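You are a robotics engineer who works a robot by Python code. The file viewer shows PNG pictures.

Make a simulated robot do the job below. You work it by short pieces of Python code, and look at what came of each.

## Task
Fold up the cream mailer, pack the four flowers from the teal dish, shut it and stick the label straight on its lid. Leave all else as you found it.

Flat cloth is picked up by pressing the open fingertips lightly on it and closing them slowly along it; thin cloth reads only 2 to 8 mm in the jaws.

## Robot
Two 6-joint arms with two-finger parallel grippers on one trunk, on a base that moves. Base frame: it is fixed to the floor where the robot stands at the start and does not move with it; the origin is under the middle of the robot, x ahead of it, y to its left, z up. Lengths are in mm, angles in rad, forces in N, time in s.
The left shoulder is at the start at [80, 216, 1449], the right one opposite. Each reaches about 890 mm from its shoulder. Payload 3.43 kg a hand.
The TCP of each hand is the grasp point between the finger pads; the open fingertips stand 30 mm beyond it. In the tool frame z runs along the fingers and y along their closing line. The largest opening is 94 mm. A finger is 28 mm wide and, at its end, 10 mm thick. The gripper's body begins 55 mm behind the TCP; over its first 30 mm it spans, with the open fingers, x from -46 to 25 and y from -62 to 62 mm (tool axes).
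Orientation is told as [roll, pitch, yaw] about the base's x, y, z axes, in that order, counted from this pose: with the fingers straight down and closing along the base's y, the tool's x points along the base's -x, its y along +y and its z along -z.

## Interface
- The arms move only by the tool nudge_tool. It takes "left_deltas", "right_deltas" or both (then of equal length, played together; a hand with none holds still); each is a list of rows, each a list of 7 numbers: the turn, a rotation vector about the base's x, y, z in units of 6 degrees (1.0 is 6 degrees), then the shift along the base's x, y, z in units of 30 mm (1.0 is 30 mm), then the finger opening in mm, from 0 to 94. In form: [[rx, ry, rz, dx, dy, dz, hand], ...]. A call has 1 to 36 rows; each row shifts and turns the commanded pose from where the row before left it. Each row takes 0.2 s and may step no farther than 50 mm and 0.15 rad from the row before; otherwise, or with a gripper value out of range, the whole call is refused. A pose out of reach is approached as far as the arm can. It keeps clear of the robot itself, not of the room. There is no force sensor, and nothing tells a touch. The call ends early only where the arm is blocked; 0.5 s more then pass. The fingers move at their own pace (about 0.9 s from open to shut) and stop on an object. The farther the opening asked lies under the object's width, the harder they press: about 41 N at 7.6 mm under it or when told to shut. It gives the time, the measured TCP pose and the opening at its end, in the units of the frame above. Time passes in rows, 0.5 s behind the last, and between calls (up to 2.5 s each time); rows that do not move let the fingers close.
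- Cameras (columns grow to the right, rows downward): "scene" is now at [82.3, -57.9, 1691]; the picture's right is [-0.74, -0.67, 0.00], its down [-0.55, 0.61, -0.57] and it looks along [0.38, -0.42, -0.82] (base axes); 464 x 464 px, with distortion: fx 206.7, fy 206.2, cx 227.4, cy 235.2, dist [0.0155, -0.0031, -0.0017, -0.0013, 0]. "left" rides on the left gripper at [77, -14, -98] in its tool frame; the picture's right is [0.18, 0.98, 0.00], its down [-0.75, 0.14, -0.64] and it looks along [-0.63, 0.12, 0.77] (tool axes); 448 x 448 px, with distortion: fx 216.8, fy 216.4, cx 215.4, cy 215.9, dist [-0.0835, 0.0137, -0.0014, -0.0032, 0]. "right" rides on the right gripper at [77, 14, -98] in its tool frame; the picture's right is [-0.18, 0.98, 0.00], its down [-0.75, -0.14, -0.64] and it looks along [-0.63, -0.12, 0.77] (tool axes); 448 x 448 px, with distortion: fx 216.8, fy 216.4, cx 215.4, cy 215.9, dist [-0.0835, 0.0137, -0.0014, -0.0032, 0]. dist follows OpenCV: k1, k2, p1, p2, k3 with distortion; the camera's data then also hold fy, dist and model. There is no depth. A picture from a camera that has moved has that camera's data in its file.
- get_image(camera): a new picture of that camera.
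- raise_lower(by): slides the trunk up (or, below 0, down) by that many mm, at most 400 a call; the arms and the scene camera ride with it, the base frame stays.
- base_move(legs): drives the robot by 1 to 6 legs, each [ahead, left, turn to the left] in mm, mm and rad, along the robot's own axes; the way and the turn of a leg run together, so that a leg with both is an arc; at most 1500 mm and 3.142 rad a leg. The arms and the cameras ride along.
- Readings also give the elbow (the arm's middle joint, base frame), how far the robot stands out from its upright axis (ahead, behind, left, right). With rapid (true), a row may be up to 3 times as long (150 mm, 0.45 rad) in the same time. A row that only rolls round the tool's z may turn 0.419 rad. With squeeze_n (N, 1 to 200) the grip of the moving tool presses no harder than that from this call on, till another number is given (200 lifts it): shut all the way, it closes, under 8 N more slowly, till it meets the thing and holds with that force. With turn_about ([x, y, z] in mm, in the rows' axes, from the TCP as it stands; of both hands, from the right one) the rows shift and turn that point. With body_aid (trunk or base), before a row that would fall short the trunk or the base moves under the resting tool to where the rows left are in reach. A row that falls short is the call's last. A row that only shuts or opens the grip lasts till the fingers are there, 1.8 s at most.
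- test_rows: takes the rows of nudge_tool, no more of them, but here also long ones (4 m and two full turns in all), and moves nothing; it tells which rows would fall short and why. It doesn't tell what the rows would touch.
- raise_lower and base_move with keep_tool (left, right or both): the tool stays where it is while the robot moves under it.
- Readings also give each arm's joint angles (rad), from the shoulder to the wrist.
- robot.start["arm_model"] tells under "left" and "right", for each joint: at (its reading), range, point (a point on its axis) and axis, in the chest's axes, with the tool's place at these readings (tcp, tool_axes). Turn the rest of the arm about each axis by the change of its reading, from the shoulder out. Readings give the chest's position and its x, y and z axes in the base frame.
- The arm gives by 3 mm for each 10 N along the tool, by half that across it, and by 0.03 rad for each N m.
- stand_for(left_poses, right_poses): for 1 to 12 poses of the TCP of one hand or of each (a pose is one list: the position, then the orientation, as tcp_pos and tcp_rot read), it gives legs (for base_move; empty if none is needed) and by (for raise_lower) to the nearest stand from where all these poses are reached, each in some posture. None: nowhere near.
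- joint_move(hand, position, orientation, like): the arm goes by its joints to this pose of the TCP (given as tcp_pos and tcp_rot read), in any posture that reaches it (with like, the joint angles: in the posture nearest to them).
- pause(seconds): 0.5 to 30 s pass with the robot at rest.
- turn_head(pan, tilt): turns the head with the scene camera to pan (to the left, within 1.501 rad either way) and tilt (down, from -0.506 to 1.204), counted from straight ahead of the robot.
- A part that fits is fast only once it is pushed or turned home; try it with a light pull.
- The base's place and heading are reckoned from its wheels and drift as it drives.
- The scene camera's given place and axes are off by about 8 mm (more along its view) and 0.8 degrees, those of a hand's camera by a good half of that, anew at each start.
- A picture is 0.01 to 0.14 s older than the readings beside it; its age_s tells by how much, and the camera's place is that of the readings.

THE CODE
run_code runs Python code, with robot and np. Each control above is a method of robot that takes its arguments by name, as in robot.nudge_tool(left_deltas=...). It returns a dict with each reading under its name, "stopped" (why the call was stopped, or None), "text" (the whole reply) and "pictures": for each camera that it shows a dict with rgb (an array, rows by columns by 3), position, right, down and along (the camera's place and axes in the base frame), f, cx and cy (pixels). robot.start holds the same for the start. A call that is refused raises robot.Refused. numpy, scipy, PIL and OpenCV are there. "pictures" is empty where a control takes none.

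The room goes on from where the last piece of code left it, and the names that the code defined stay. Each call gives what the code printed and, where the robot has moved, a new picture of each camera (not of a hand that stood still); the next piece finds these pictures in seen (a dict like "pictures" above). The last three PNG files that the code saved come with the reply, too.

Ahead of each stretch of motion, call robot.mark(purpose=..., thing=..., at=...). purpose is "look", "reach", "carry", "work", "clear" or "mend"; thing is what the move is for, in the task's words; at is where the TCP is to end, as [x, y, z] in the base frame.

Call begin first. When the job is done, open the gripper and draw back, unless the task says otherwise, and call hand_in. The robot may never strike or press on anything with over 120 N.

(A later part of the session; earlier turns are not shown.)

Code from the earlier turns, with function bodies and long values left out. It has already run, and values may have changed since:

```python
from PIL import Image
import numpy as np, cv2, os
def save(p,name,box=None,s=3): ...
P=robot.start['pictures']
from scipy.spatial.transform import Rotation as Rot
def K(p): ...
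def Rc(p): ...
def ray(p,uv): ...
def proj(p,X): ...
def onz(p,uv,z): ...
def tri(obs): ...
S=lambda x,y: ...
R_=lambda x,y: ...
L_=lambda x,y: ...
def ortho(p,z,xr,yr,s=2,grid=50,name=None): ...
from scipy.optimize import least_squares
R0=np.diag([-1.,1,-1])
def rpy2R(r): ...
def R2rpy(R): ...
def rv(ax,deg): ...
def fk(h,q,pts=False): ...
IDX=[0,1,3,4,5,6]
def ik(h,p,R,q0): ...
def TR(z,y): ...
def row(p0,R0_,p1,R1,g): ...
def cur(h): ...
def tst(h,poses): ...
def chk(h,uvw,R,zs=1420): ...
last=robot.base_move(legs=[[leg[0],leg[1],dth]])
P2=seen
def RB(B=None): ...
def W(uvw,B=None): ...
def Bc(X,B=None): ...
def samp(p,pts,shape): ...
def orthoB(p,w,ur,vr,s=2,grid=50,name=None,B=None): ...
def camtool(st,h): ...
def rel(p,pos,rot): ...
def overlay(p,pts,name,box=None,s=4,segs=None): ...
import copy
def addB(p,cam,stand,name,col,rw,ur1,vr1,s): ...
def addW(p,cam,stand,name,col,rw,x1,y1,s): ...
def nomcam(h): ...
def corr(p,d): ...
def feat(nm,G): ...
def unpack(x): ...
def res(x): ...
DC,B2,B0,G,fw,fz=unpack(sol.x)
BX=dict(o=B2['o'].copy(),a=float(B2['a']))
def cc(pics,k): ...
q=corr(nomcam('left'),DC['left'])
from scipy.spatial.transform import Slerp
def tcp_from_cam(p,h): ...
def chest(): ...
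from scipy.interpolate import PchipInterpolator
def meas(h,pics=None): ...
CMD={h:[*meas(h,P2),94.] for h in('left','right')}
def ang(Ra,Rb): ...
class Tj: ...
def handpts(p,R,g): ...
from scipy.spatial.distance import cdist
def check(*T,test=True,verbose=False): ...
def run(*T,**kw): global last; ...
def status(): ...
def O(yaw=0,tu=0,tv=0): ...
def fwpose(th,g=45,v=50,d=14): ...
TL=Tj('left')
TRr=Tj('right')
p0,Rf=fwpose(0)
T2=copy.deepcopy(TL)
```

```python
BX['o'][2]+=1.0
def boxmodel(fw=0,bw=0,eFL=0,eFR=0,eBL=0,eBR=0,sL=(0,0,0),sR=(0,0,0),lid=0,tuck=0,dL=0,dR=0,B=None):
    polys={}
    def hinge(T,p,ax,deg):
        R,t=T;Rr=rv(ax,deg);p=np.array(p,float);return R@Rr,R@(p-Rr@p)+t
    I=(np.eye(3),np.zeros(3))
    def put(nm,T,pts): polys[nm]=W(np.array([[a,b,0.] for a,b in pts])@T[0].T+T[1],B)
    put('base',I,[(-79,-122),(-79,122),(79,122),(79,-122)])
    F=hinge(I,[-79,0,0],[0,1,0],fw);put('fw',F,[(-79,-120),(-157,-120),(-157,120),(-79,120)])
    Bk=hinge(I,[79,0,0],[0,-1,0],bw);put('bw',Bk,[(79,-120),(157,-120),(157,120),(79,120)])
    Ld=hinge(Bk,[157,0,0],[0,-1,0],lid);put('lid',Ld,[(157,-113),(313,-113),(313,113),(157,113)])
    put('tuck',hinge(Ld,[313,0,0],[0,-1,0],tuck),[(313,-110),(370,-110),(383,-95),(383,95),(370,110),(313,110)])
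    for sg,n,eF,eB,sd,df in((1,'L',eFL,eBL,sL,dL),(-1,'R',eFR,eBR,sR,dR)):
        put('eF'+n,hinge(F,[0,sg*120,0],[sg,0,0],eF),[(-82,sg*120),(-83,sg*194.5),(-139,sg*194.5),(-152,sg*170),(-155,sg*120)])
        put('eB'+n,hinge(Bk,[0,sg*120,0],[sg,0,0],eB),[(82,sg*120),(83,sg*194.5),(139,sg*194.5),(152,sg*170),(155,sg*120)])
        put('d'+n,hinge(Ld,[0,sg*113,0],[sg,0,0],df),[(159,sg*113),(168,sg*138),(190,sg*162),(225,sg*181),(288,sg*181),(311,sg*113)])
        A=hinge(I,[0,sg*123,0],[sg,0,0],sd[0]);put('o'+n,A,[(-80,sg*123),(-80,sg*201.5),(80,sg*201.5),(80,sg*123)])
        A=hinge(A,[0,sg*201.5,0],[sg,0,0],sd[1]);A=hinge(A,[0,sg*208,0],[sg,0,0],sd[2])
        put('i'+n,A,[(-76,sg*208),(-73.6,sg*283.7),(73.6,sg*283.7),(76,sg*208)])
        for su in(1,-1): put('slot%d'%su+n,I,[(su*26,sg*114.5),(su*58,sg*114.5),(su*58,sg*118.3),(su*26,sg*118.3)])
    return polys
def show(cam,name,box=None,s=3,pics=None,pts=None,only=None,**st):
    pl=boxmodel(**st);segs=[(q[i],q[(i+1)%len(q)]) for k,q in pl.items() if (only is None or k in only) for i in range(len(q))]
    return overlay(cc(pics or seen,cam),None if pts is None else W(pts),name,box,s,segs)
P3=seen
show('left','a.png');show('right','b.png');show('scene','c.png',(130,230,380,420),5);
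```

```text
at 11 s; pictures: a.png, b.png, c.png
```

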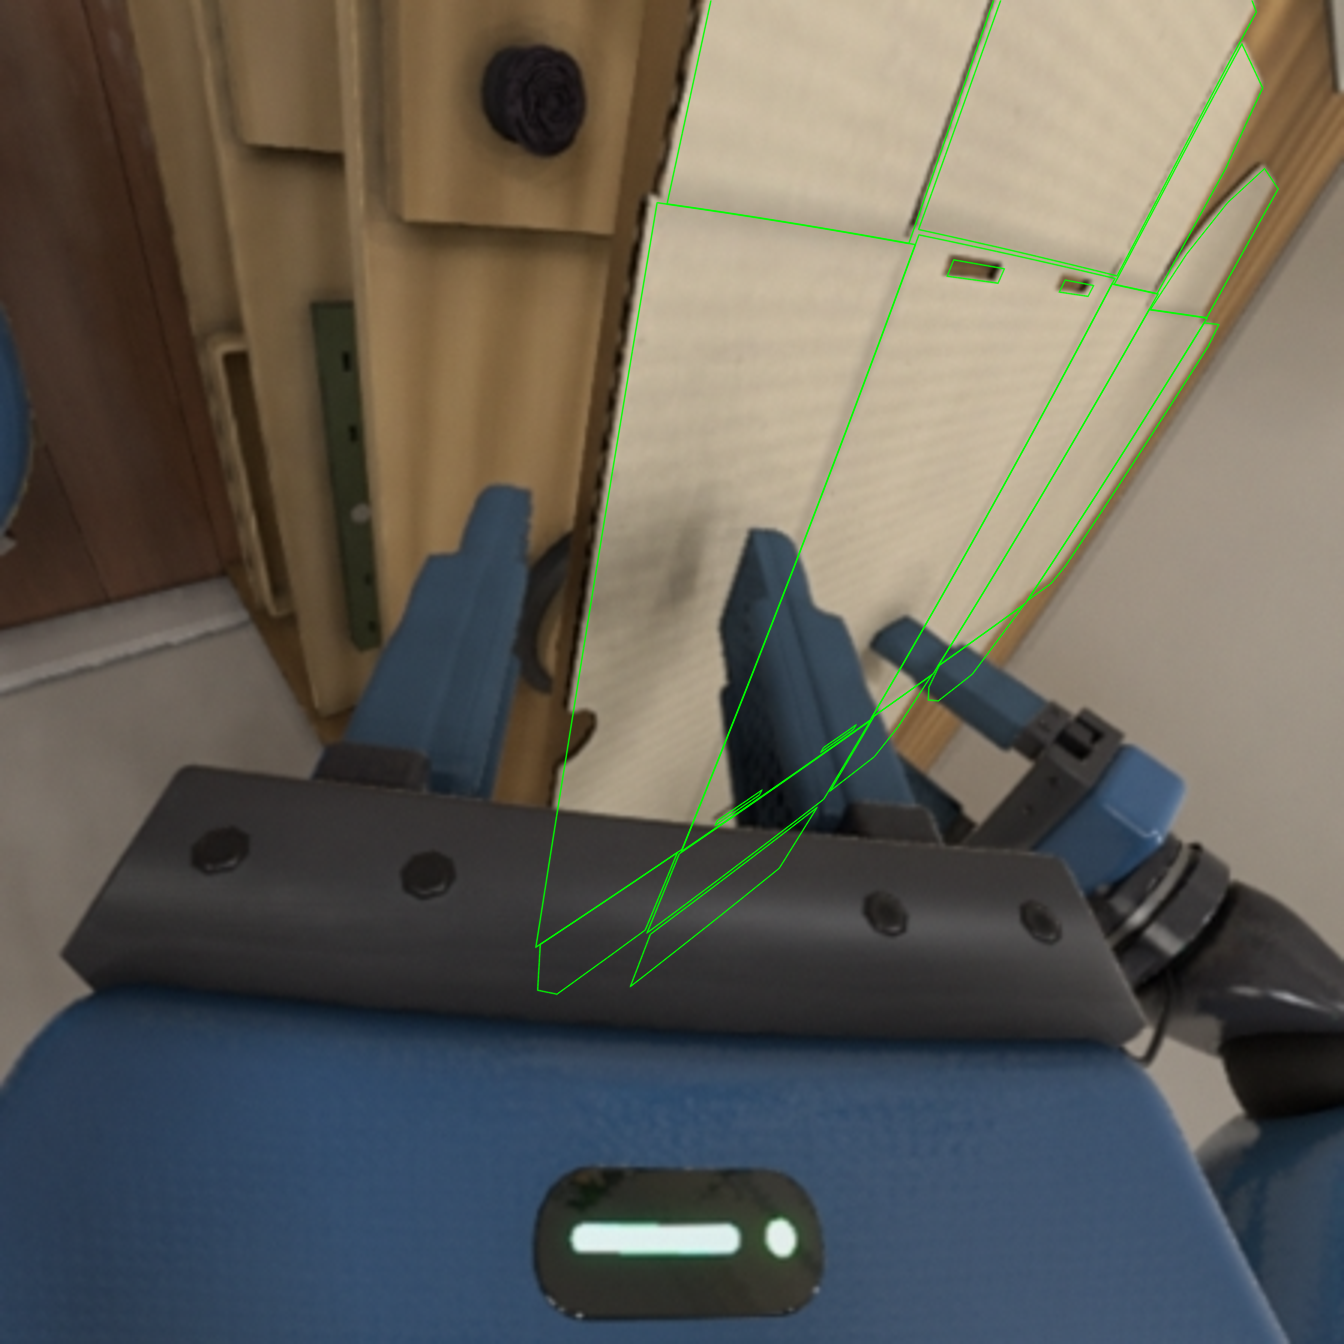

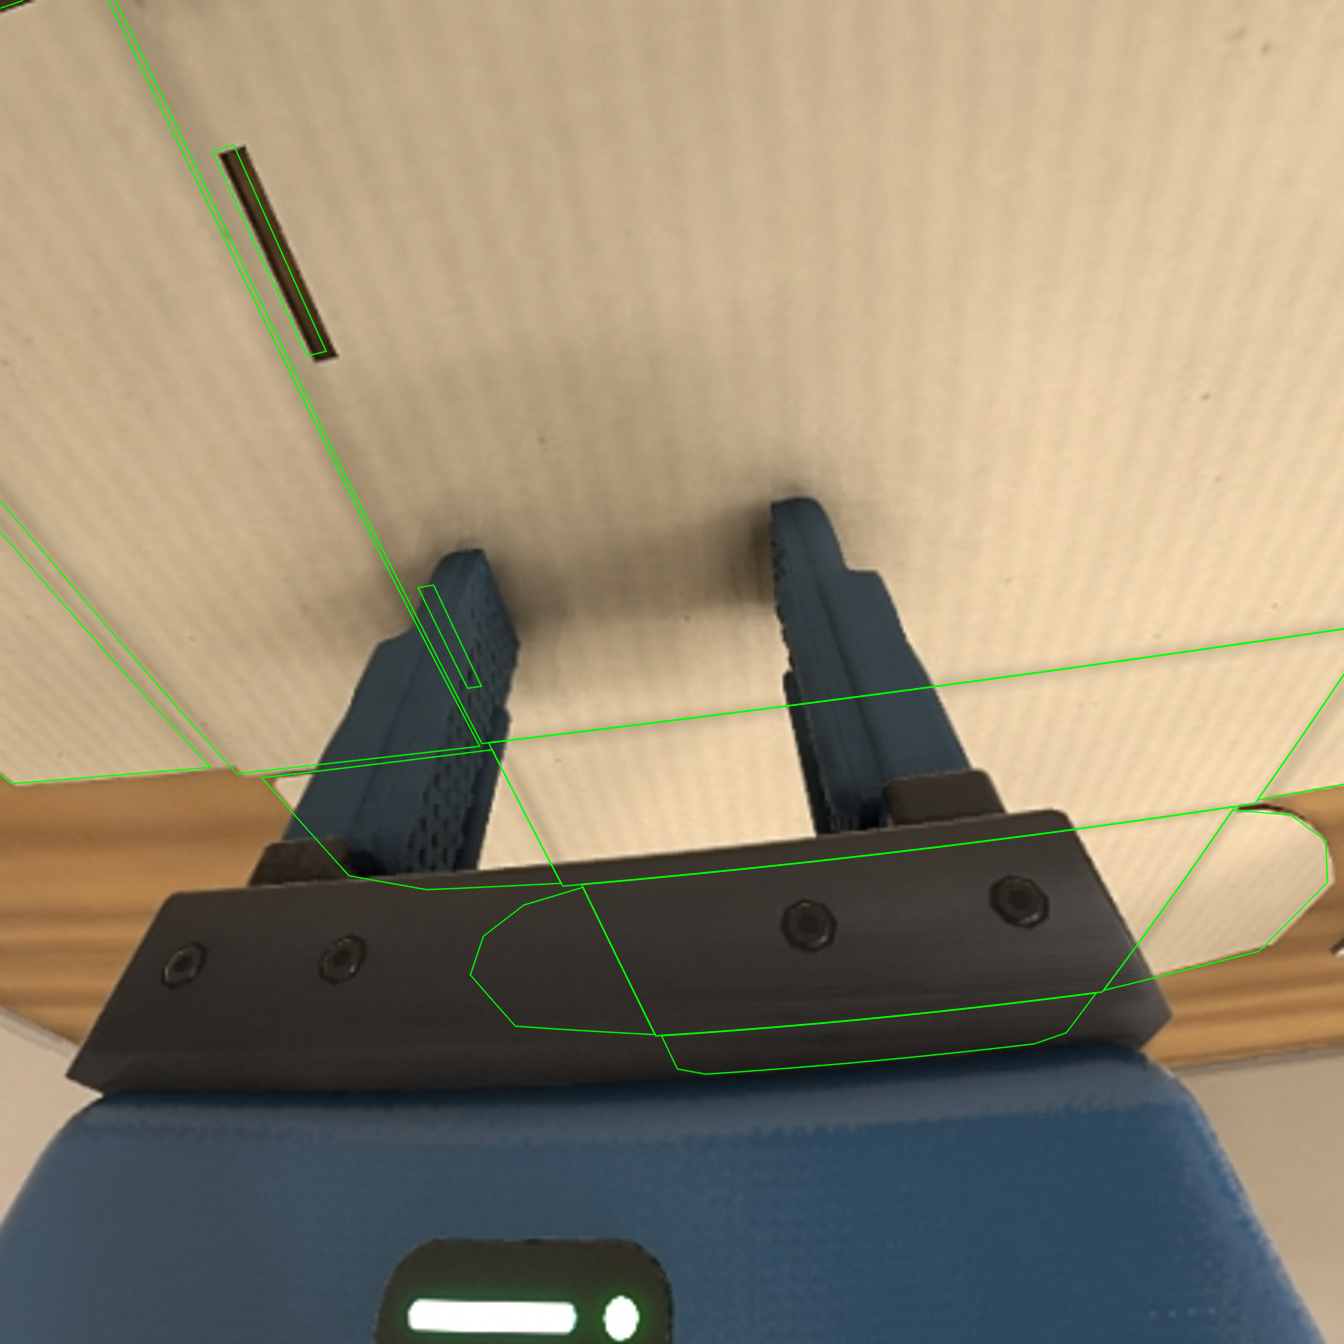

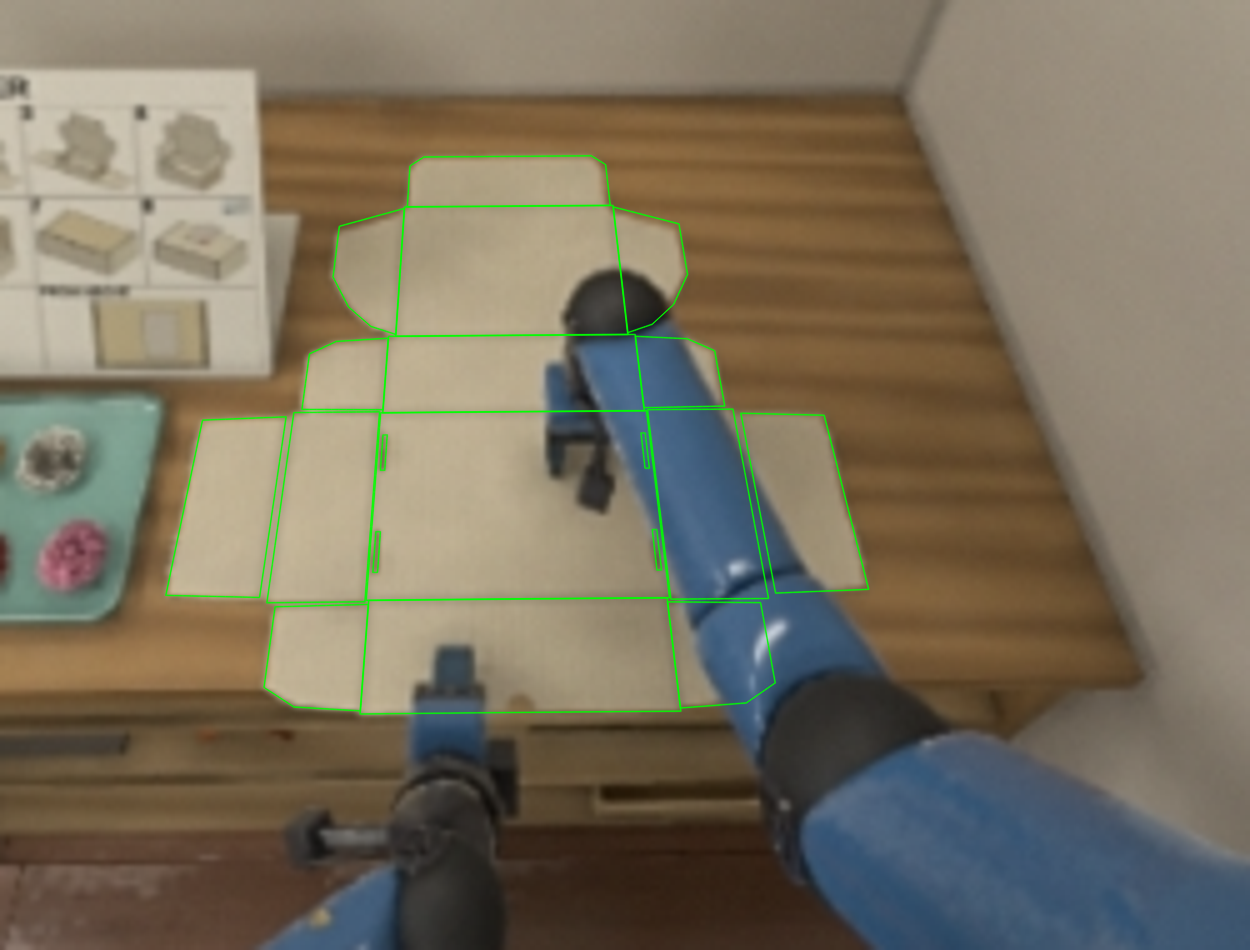

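```python
TL=Tj('left')
TL.to(*fwpose(0),n=2)
for th in list(range(8,113,8))+[117]: TL.to(*fwpose(th))
TL.wait(1)
TL.to([-79,50,75],O(-90),n=3)
check(TL,test=False)
robot.mark(purpose='work',thing='cream mailer front wall',at=W(TL.p).tolist())
run(TL);
```

```text
rows 25
left ik err 0.0 maxdq 0.15 q6 -1.70..-1.01 q7 -1.12..-0.29 elbow min 1.46 step 17 0.105  minv(wrist/elbow) 50 low -24.2
hand gap 24 at row 23
t 16.4 chest z 1448.4
left at [-80.5  49.3  75.5] dev [-1.5 -0.7  0.5] rot dev [-0.003  0.001 -0.001] open 45.8
right at [ 30.1 -70.6  30. ] dev [ 0.1 -0.6  3. ] rot dev [-0.002 -0.001 -0.001] open 59.8
at 16 s; pictures: scene, left
```

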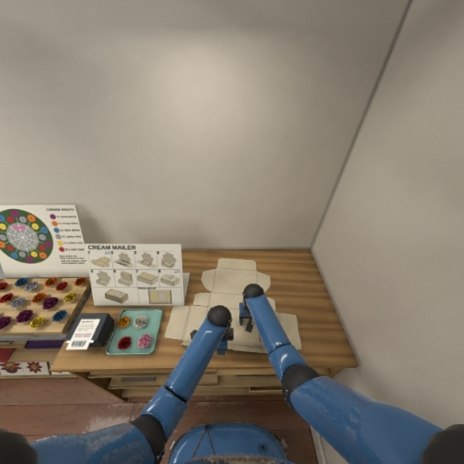

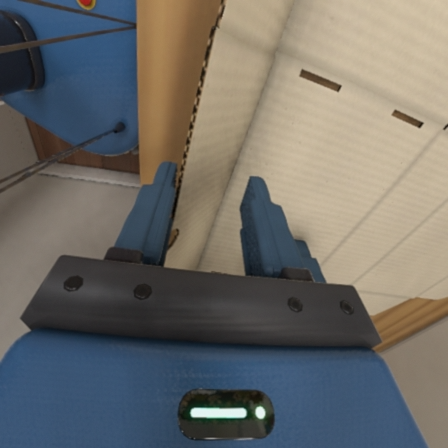

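```python
P4=dict(seen);P4['right']=robot.get_image(camera='right')['pictures']['right']
show('left','a.png',pics=P4,fw=74);show('right','b.png',pics=P4,fw=74);show('scene','c.png',(130,230,380,420),5,pics=P4,fw=74);
```

```text
at 16 s; pictures: a.png, b.png, c.png
```

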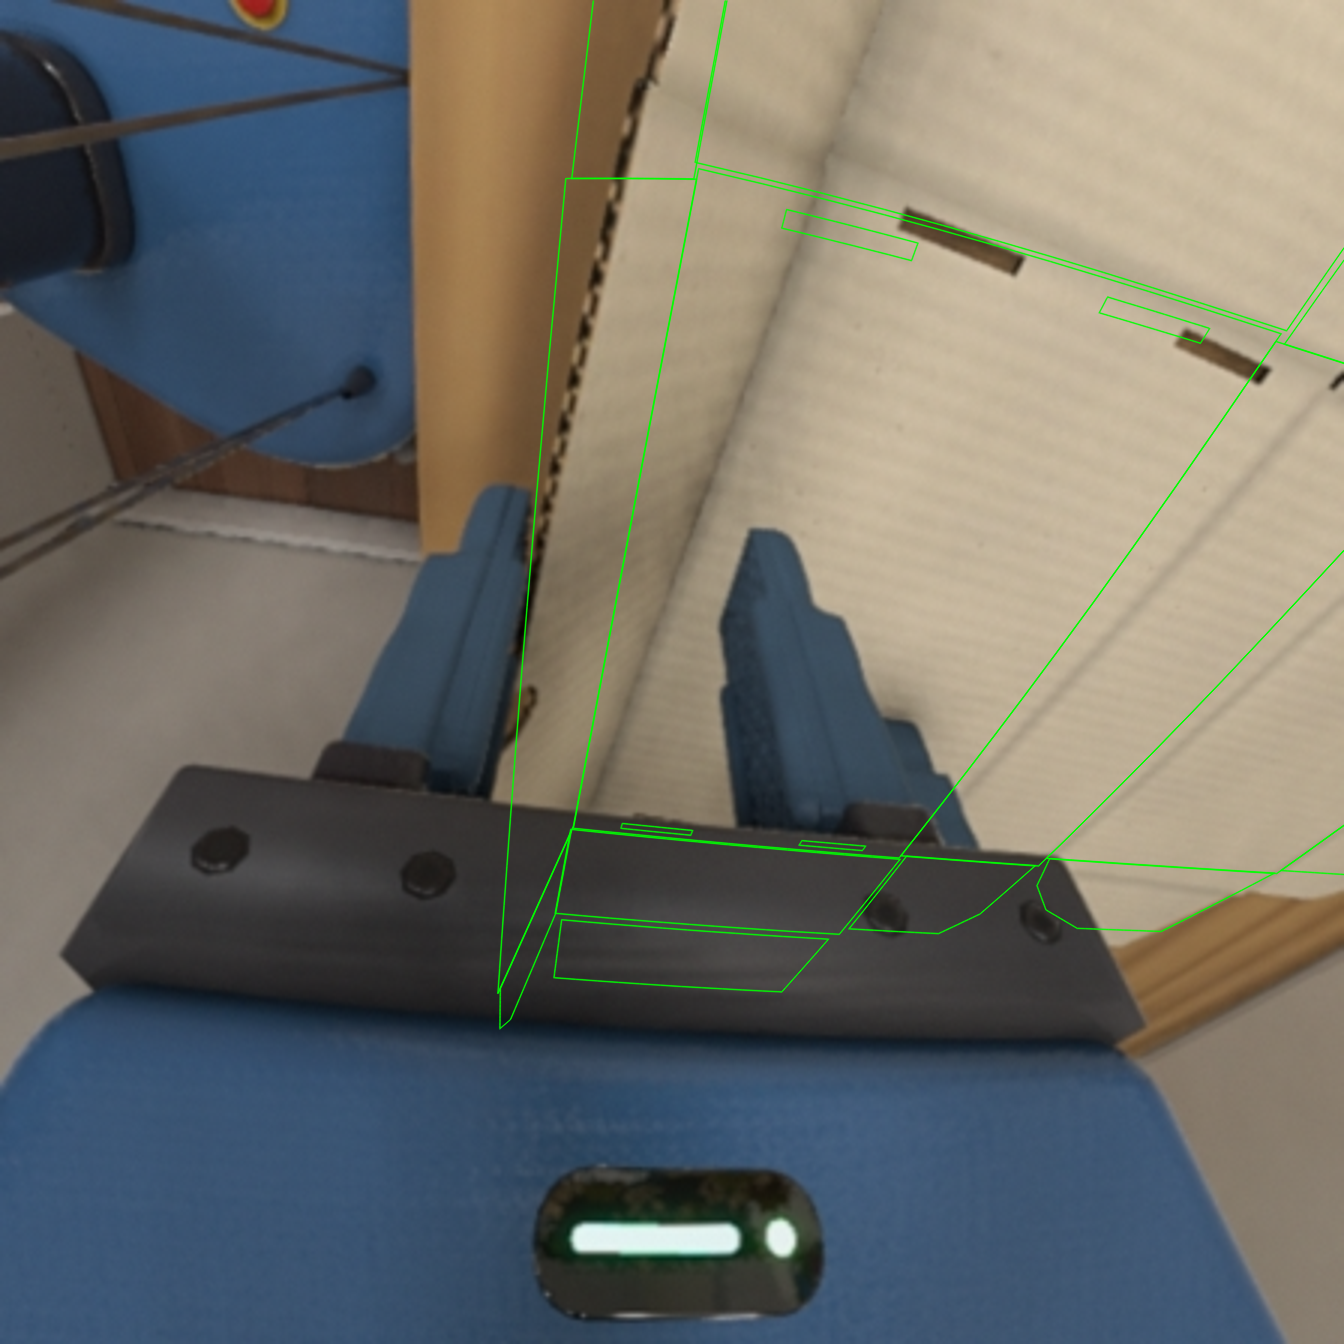

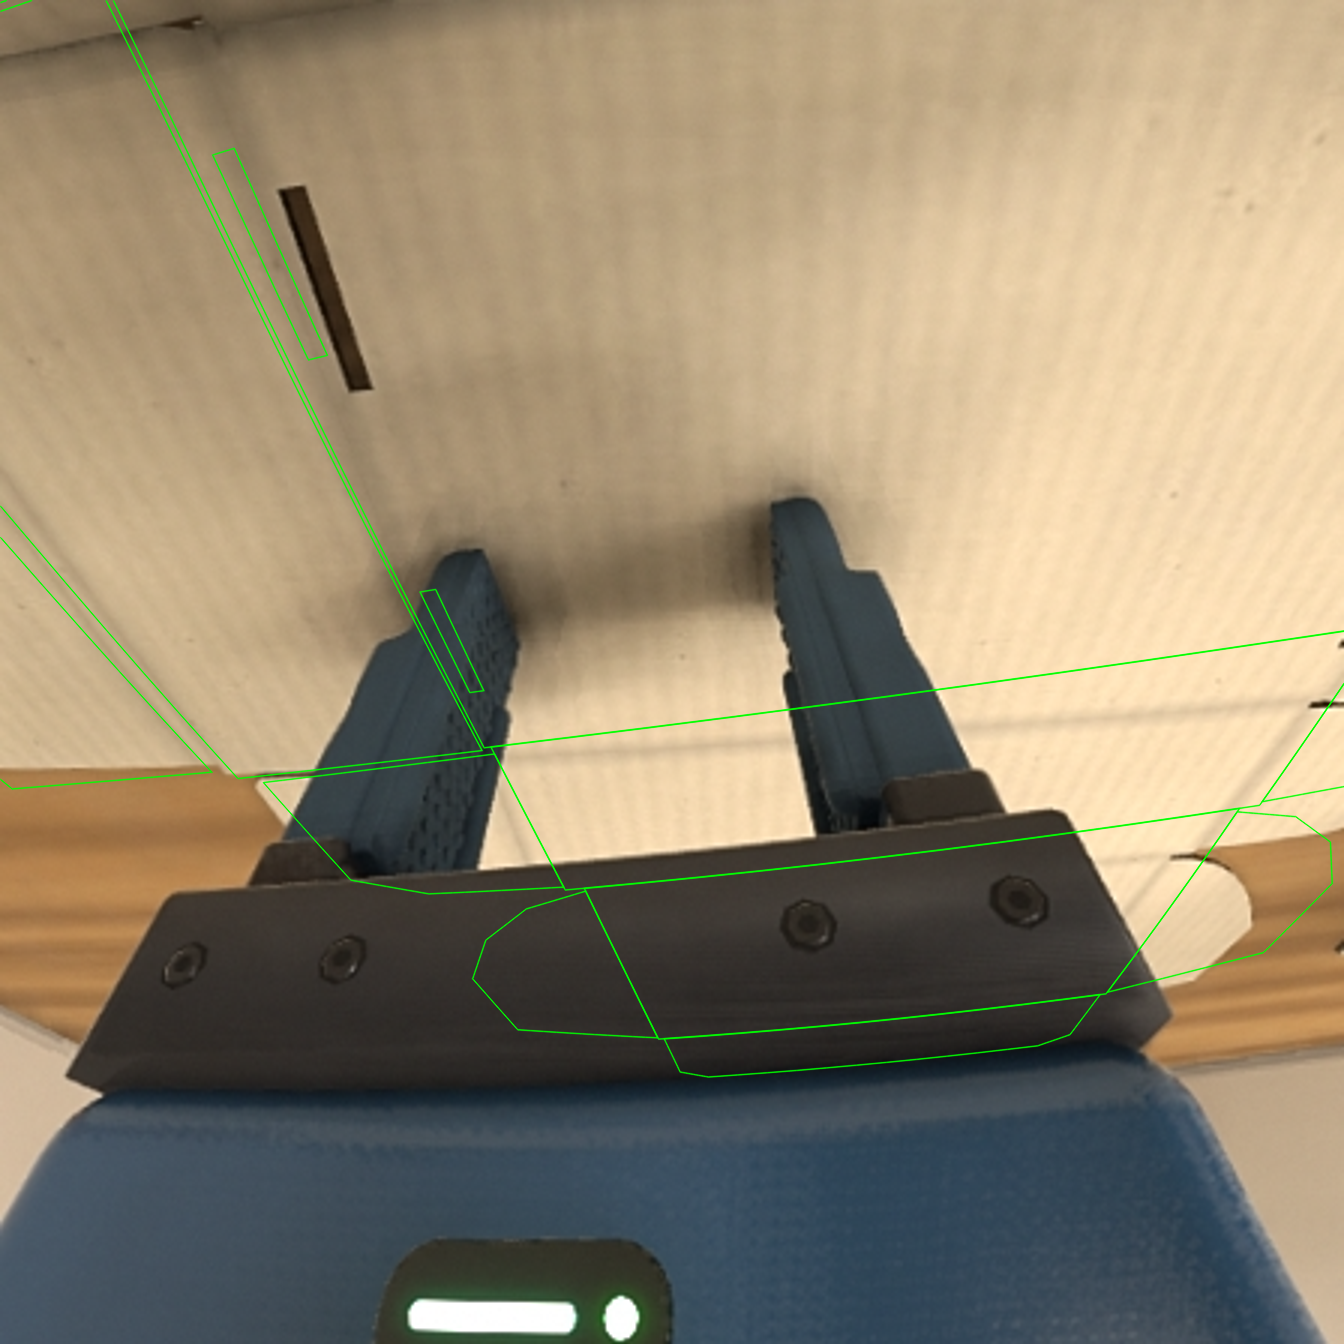

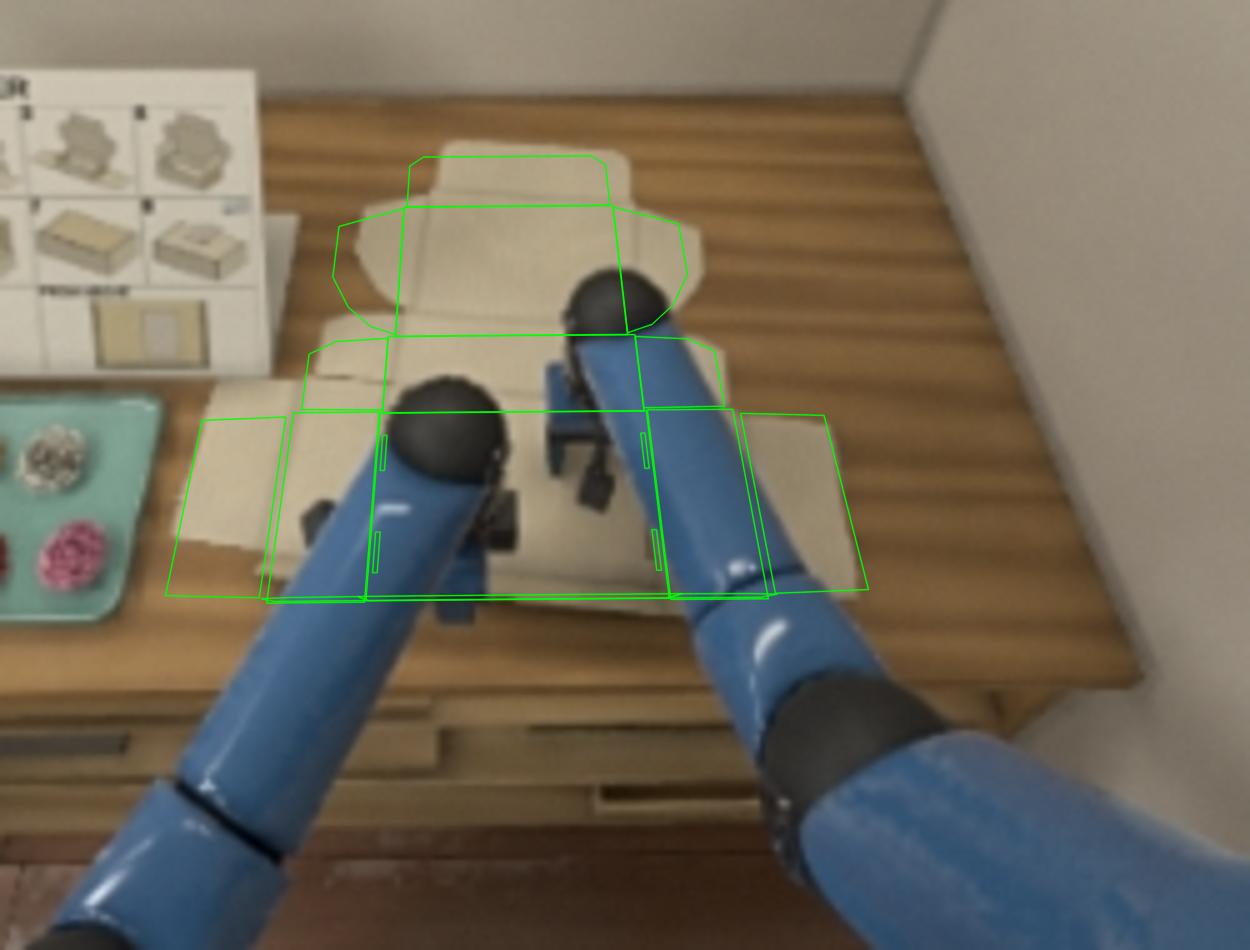

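```python
def setk(st,k,v):
    if k[:-1] in('sL','sR'):
        a=list(st.get(k[:-1],(0,0,0)));a[int(k[-1])]=v;st[k[:-1]]=tuple(a)
    else: st[k]=v
def getk(st,k): return st.get(k[:-1],(0,0,0))[int(k[-1])] if k[:-1] in('sL','sR') else st.get(k,0)
def fit(pics,items,free,st,pose=True,B=None):
    "items: (cam,(x,y) px,poly,i) vertex | (cam,px,poly,(i,j)) on edge"
    B=B or BX
    def mk(x):
        s=dict(st)
        for k,v in zip(free,x[3:]): setk(s,k,v)
        return s,(dict(o=B['o']+[x[0],x[1],0],a=B['a']+np.radians(x[2])) if pose else B)
    def f(x):
        s,Bn=mk(x);pl=boxmodel(B=Bn,**s);r=list(x[:3]*1e-3)
        for cam,uv,k,i in items:
            p=cc(pics,cam);o,d=ray(p,uv)
            if isinstance(i,tuple):
                a,b=pl[k][i[0]],pl[k][i[1]];nn=np.cross(a-o,b-o);r.append(216*d@nn/np.linalg.norm(nn))
            else: r+=list(proj(p,pl[k][i])[0]-uv)
        return np.array(r)
    so=least_squares(f,np.r_[0,0,0,[getk(st,k) for k in free]],loss='soft_l1')
    s,Bn=mk(so.x);print('shift',Bc(Bn['o'],B).round(1),'turn %.1f'%so.x[2],{k:np.round(v,1) for k,v in s.items()},'res',so.fun[3:].round(1));return s,Bn
def px(x,y,s=3,box=(0,0)): return ((x+.5)/s-.5+box[0],(y+.5)/s-.5+box[1])
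SB=(130,230)
it=[('left',px(906,207),'slot-1L',2),('left',px(1015,276),'slot-1L',0),('left',px(1185,329),'slot1L',3),('left',px(1260,385),'slot1L',1),
('right',px(279,190),'slot-1R',2),('right',px(372,388),'slot-1R',0),('right',px(1175,857),'dL',0),
('scene',px(175,538,5,SB),'iL',1),('left',px(650,85),'fw',2),('left',px(540,560),'fw',(1,2))]
ST,Bn=fit(P4,it,['fw'],dict(fw=65))
show('left','a.png',pics=P4,B=Bn,**ST);show('scene','c.png',(130,230,380,420),5,pics=P4,B=Bn,**ST);
```

```text
shift [16.5  1.4  0. ] turn -4.9 {'fw': np.float64(58.7)} res [ 0.3  0.5  0.5 -1.1  1.5 -0.5  1.8 -1.5 -2.4  0.1 -2.8 -0.4 -0.3  0.3 -1.4  0.8 -0.7  0.  -1.7]
at 16 s; pictures: a.png, c.png
```

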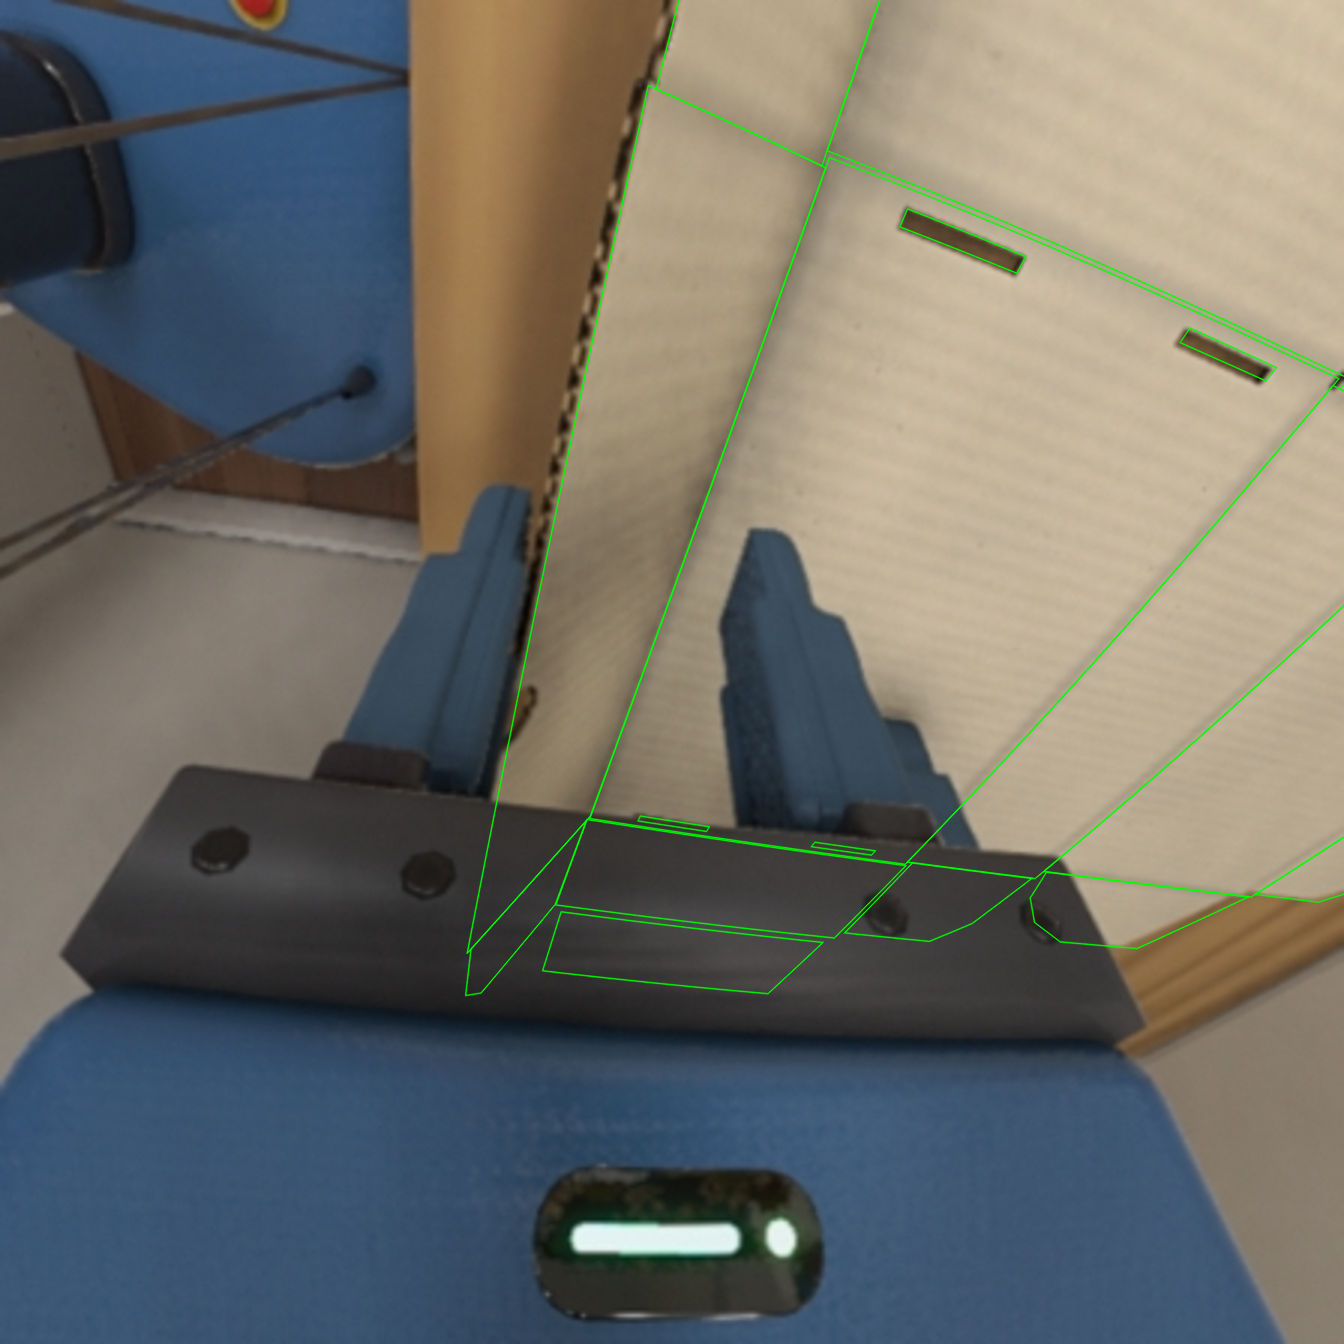

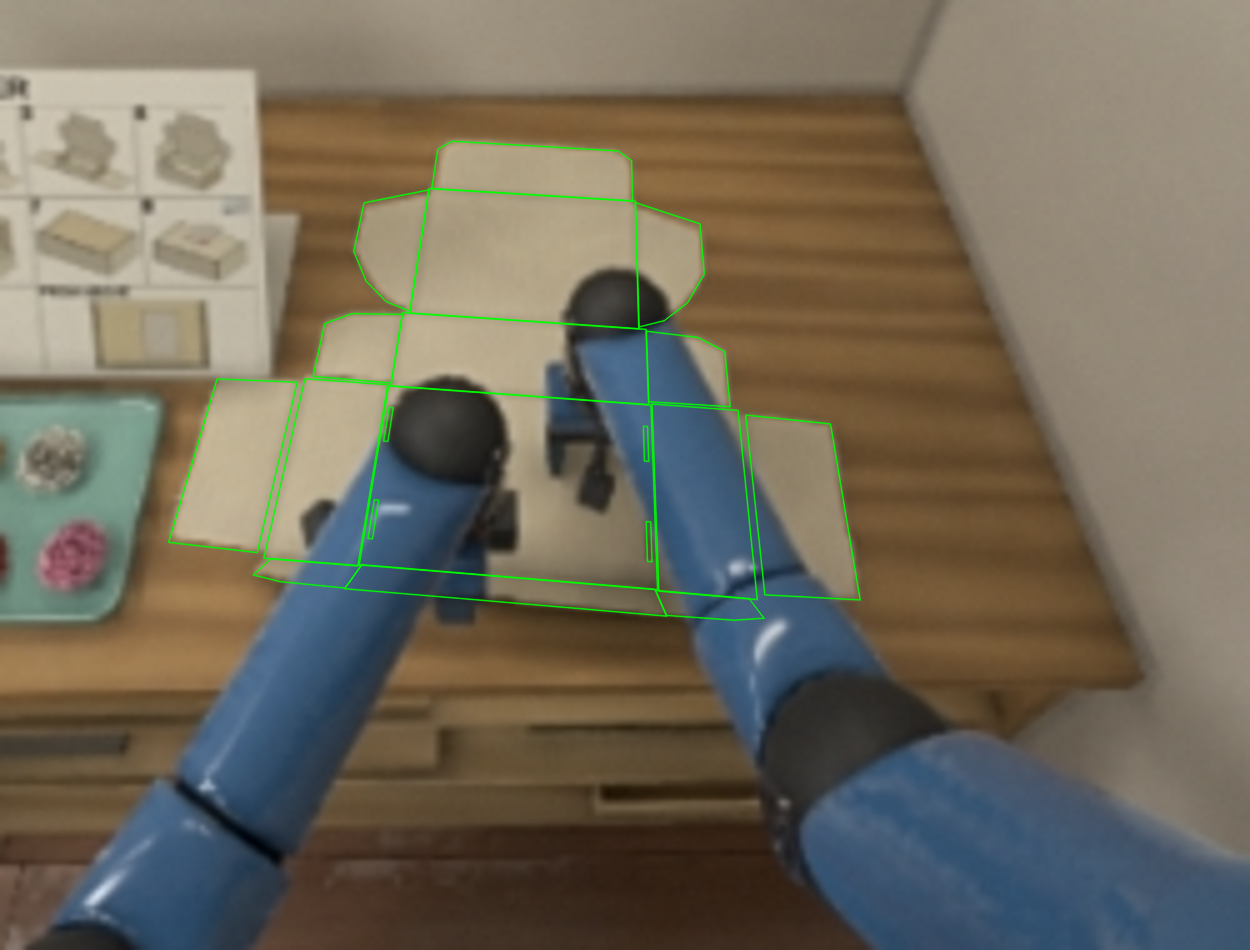

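```python
BX0=copy.deepcopy(BX);BX=Bn
def wallpose(th,v=45,r=64):
    a=np.radians(th);e=np.array([-np.cos(a),0,np.sin(a)]);nrm=np.array([-np.sin(a),0,-np.cos(a)])
    return np.array([-79,v,0])+e*r+nrm*1.0,O(-90,90-th)
TL=Tj('left');TL.to(*wallpose(56))
check(TL,test=False)
robot.mark(purpose='mend',thing='cream mailer front wall',at=W(TL.p).tolist())
run(TL);
def snap():
    d={}
    for k in('scene','left','right'): d[k]=robot.get_image(camera=k)['pictures'][k]
    return d
P5=snap();show('left','a.png',pics=P5,**ST);
```

```text
rows 5
left ik err 0.0 maxdq 0.14 q6 -1.66..-1.02 q7 -1.06..-0.84 elbow min 1.59 step 6 0.120  minv(wrist/elbow) 40 low 9.5
hand gap 25 at row 0
t 17.9 chest z 1448.8
left at [-119.9   46.1   54.5] dev [-4.3  1.1  2. ] rot dev [-0.  0.  0.] open 45.9
right at [ 17.9 -69.4  30.6] dev [-1.7  0.6  3.6] rot dev [-0.002  0.001 -0.001] open 60.1
at 18 s; pictures: scene, left, a.png
```

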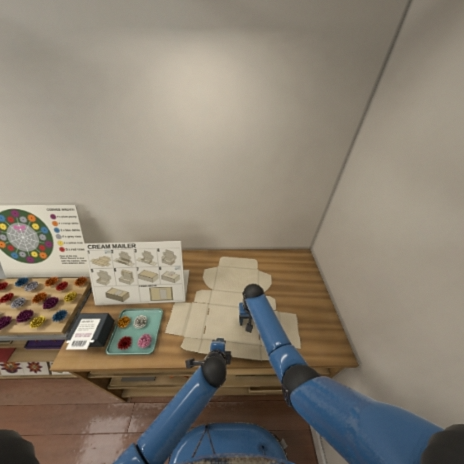

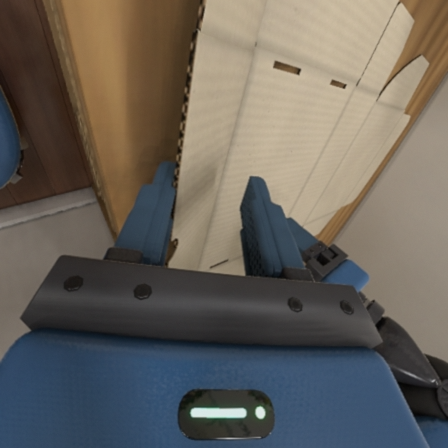

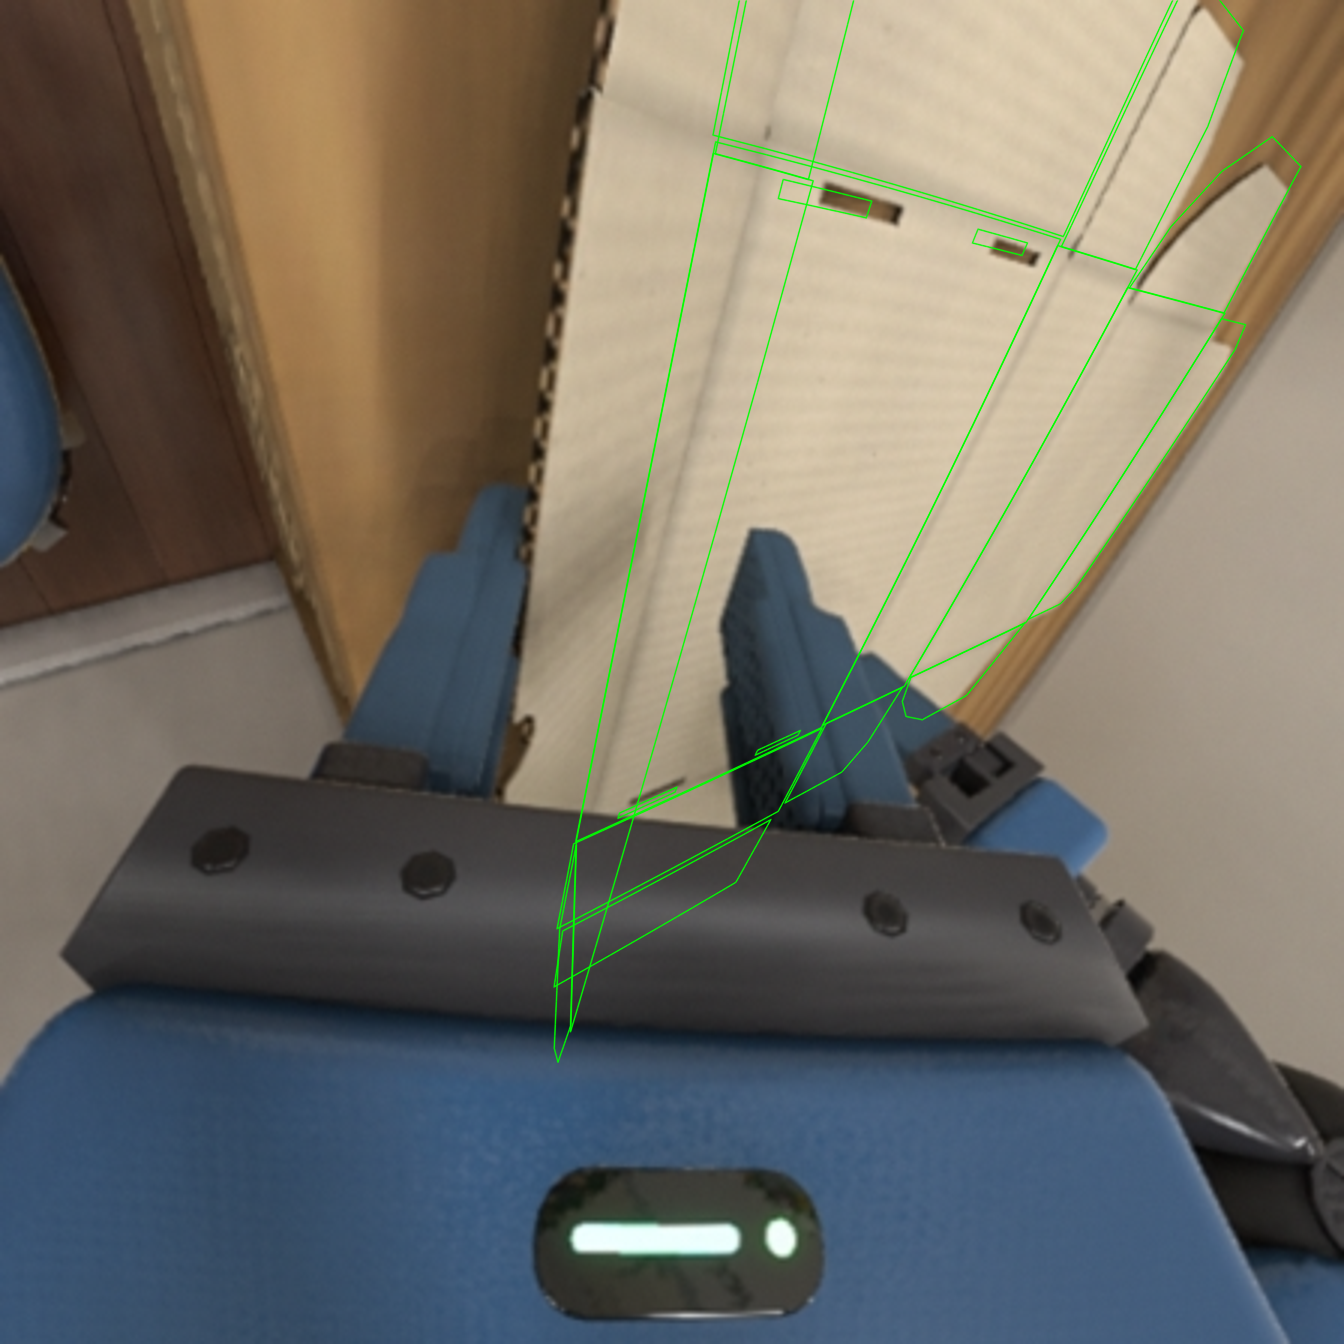

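```python
it=[('left',px(824,183),'slot-1L',2),('left',px(899,224),'slot-1L',0),('left',px(995,239),'slot1L',3),('left',px(1034,266),'slot1L',1),
('left',px(1129,302),'dL',0),('left',px(657,792),'slot-1R',(0,1)),('left',px(595,90),'fw',2),('left',px(540,560),'fw',(1,2))]
ST,Bn=fit(P5,it,['fw'],dict(fw=35))
show('left','a.png',pics=P5,B=Bn,**ST);show('right','b.png',pics=P5,B=Bn,**ST)
a=orthoB(P3['scene'],0,(-200,450),(-350,700),1.25,B=BX0);b=orthoB(P5['scene'],0,(-200,450),(-350,700),1.25,B=BX0)
Image.fromarray(np.vstack([a[:650],b[:650]])).save('c.png')
```

```text
shift [ 9.6 -0.5  0. ] turn -1.7 {'fw': np.float64(32.1)} res [-0.2 -0.1 -0.9 -0.2  0.7  0.1  0.6  0.1  1.2  0.2  0.7  0.6  0.1  1.4]
at 18 s; pictures: a.png, b.png, c.png
```

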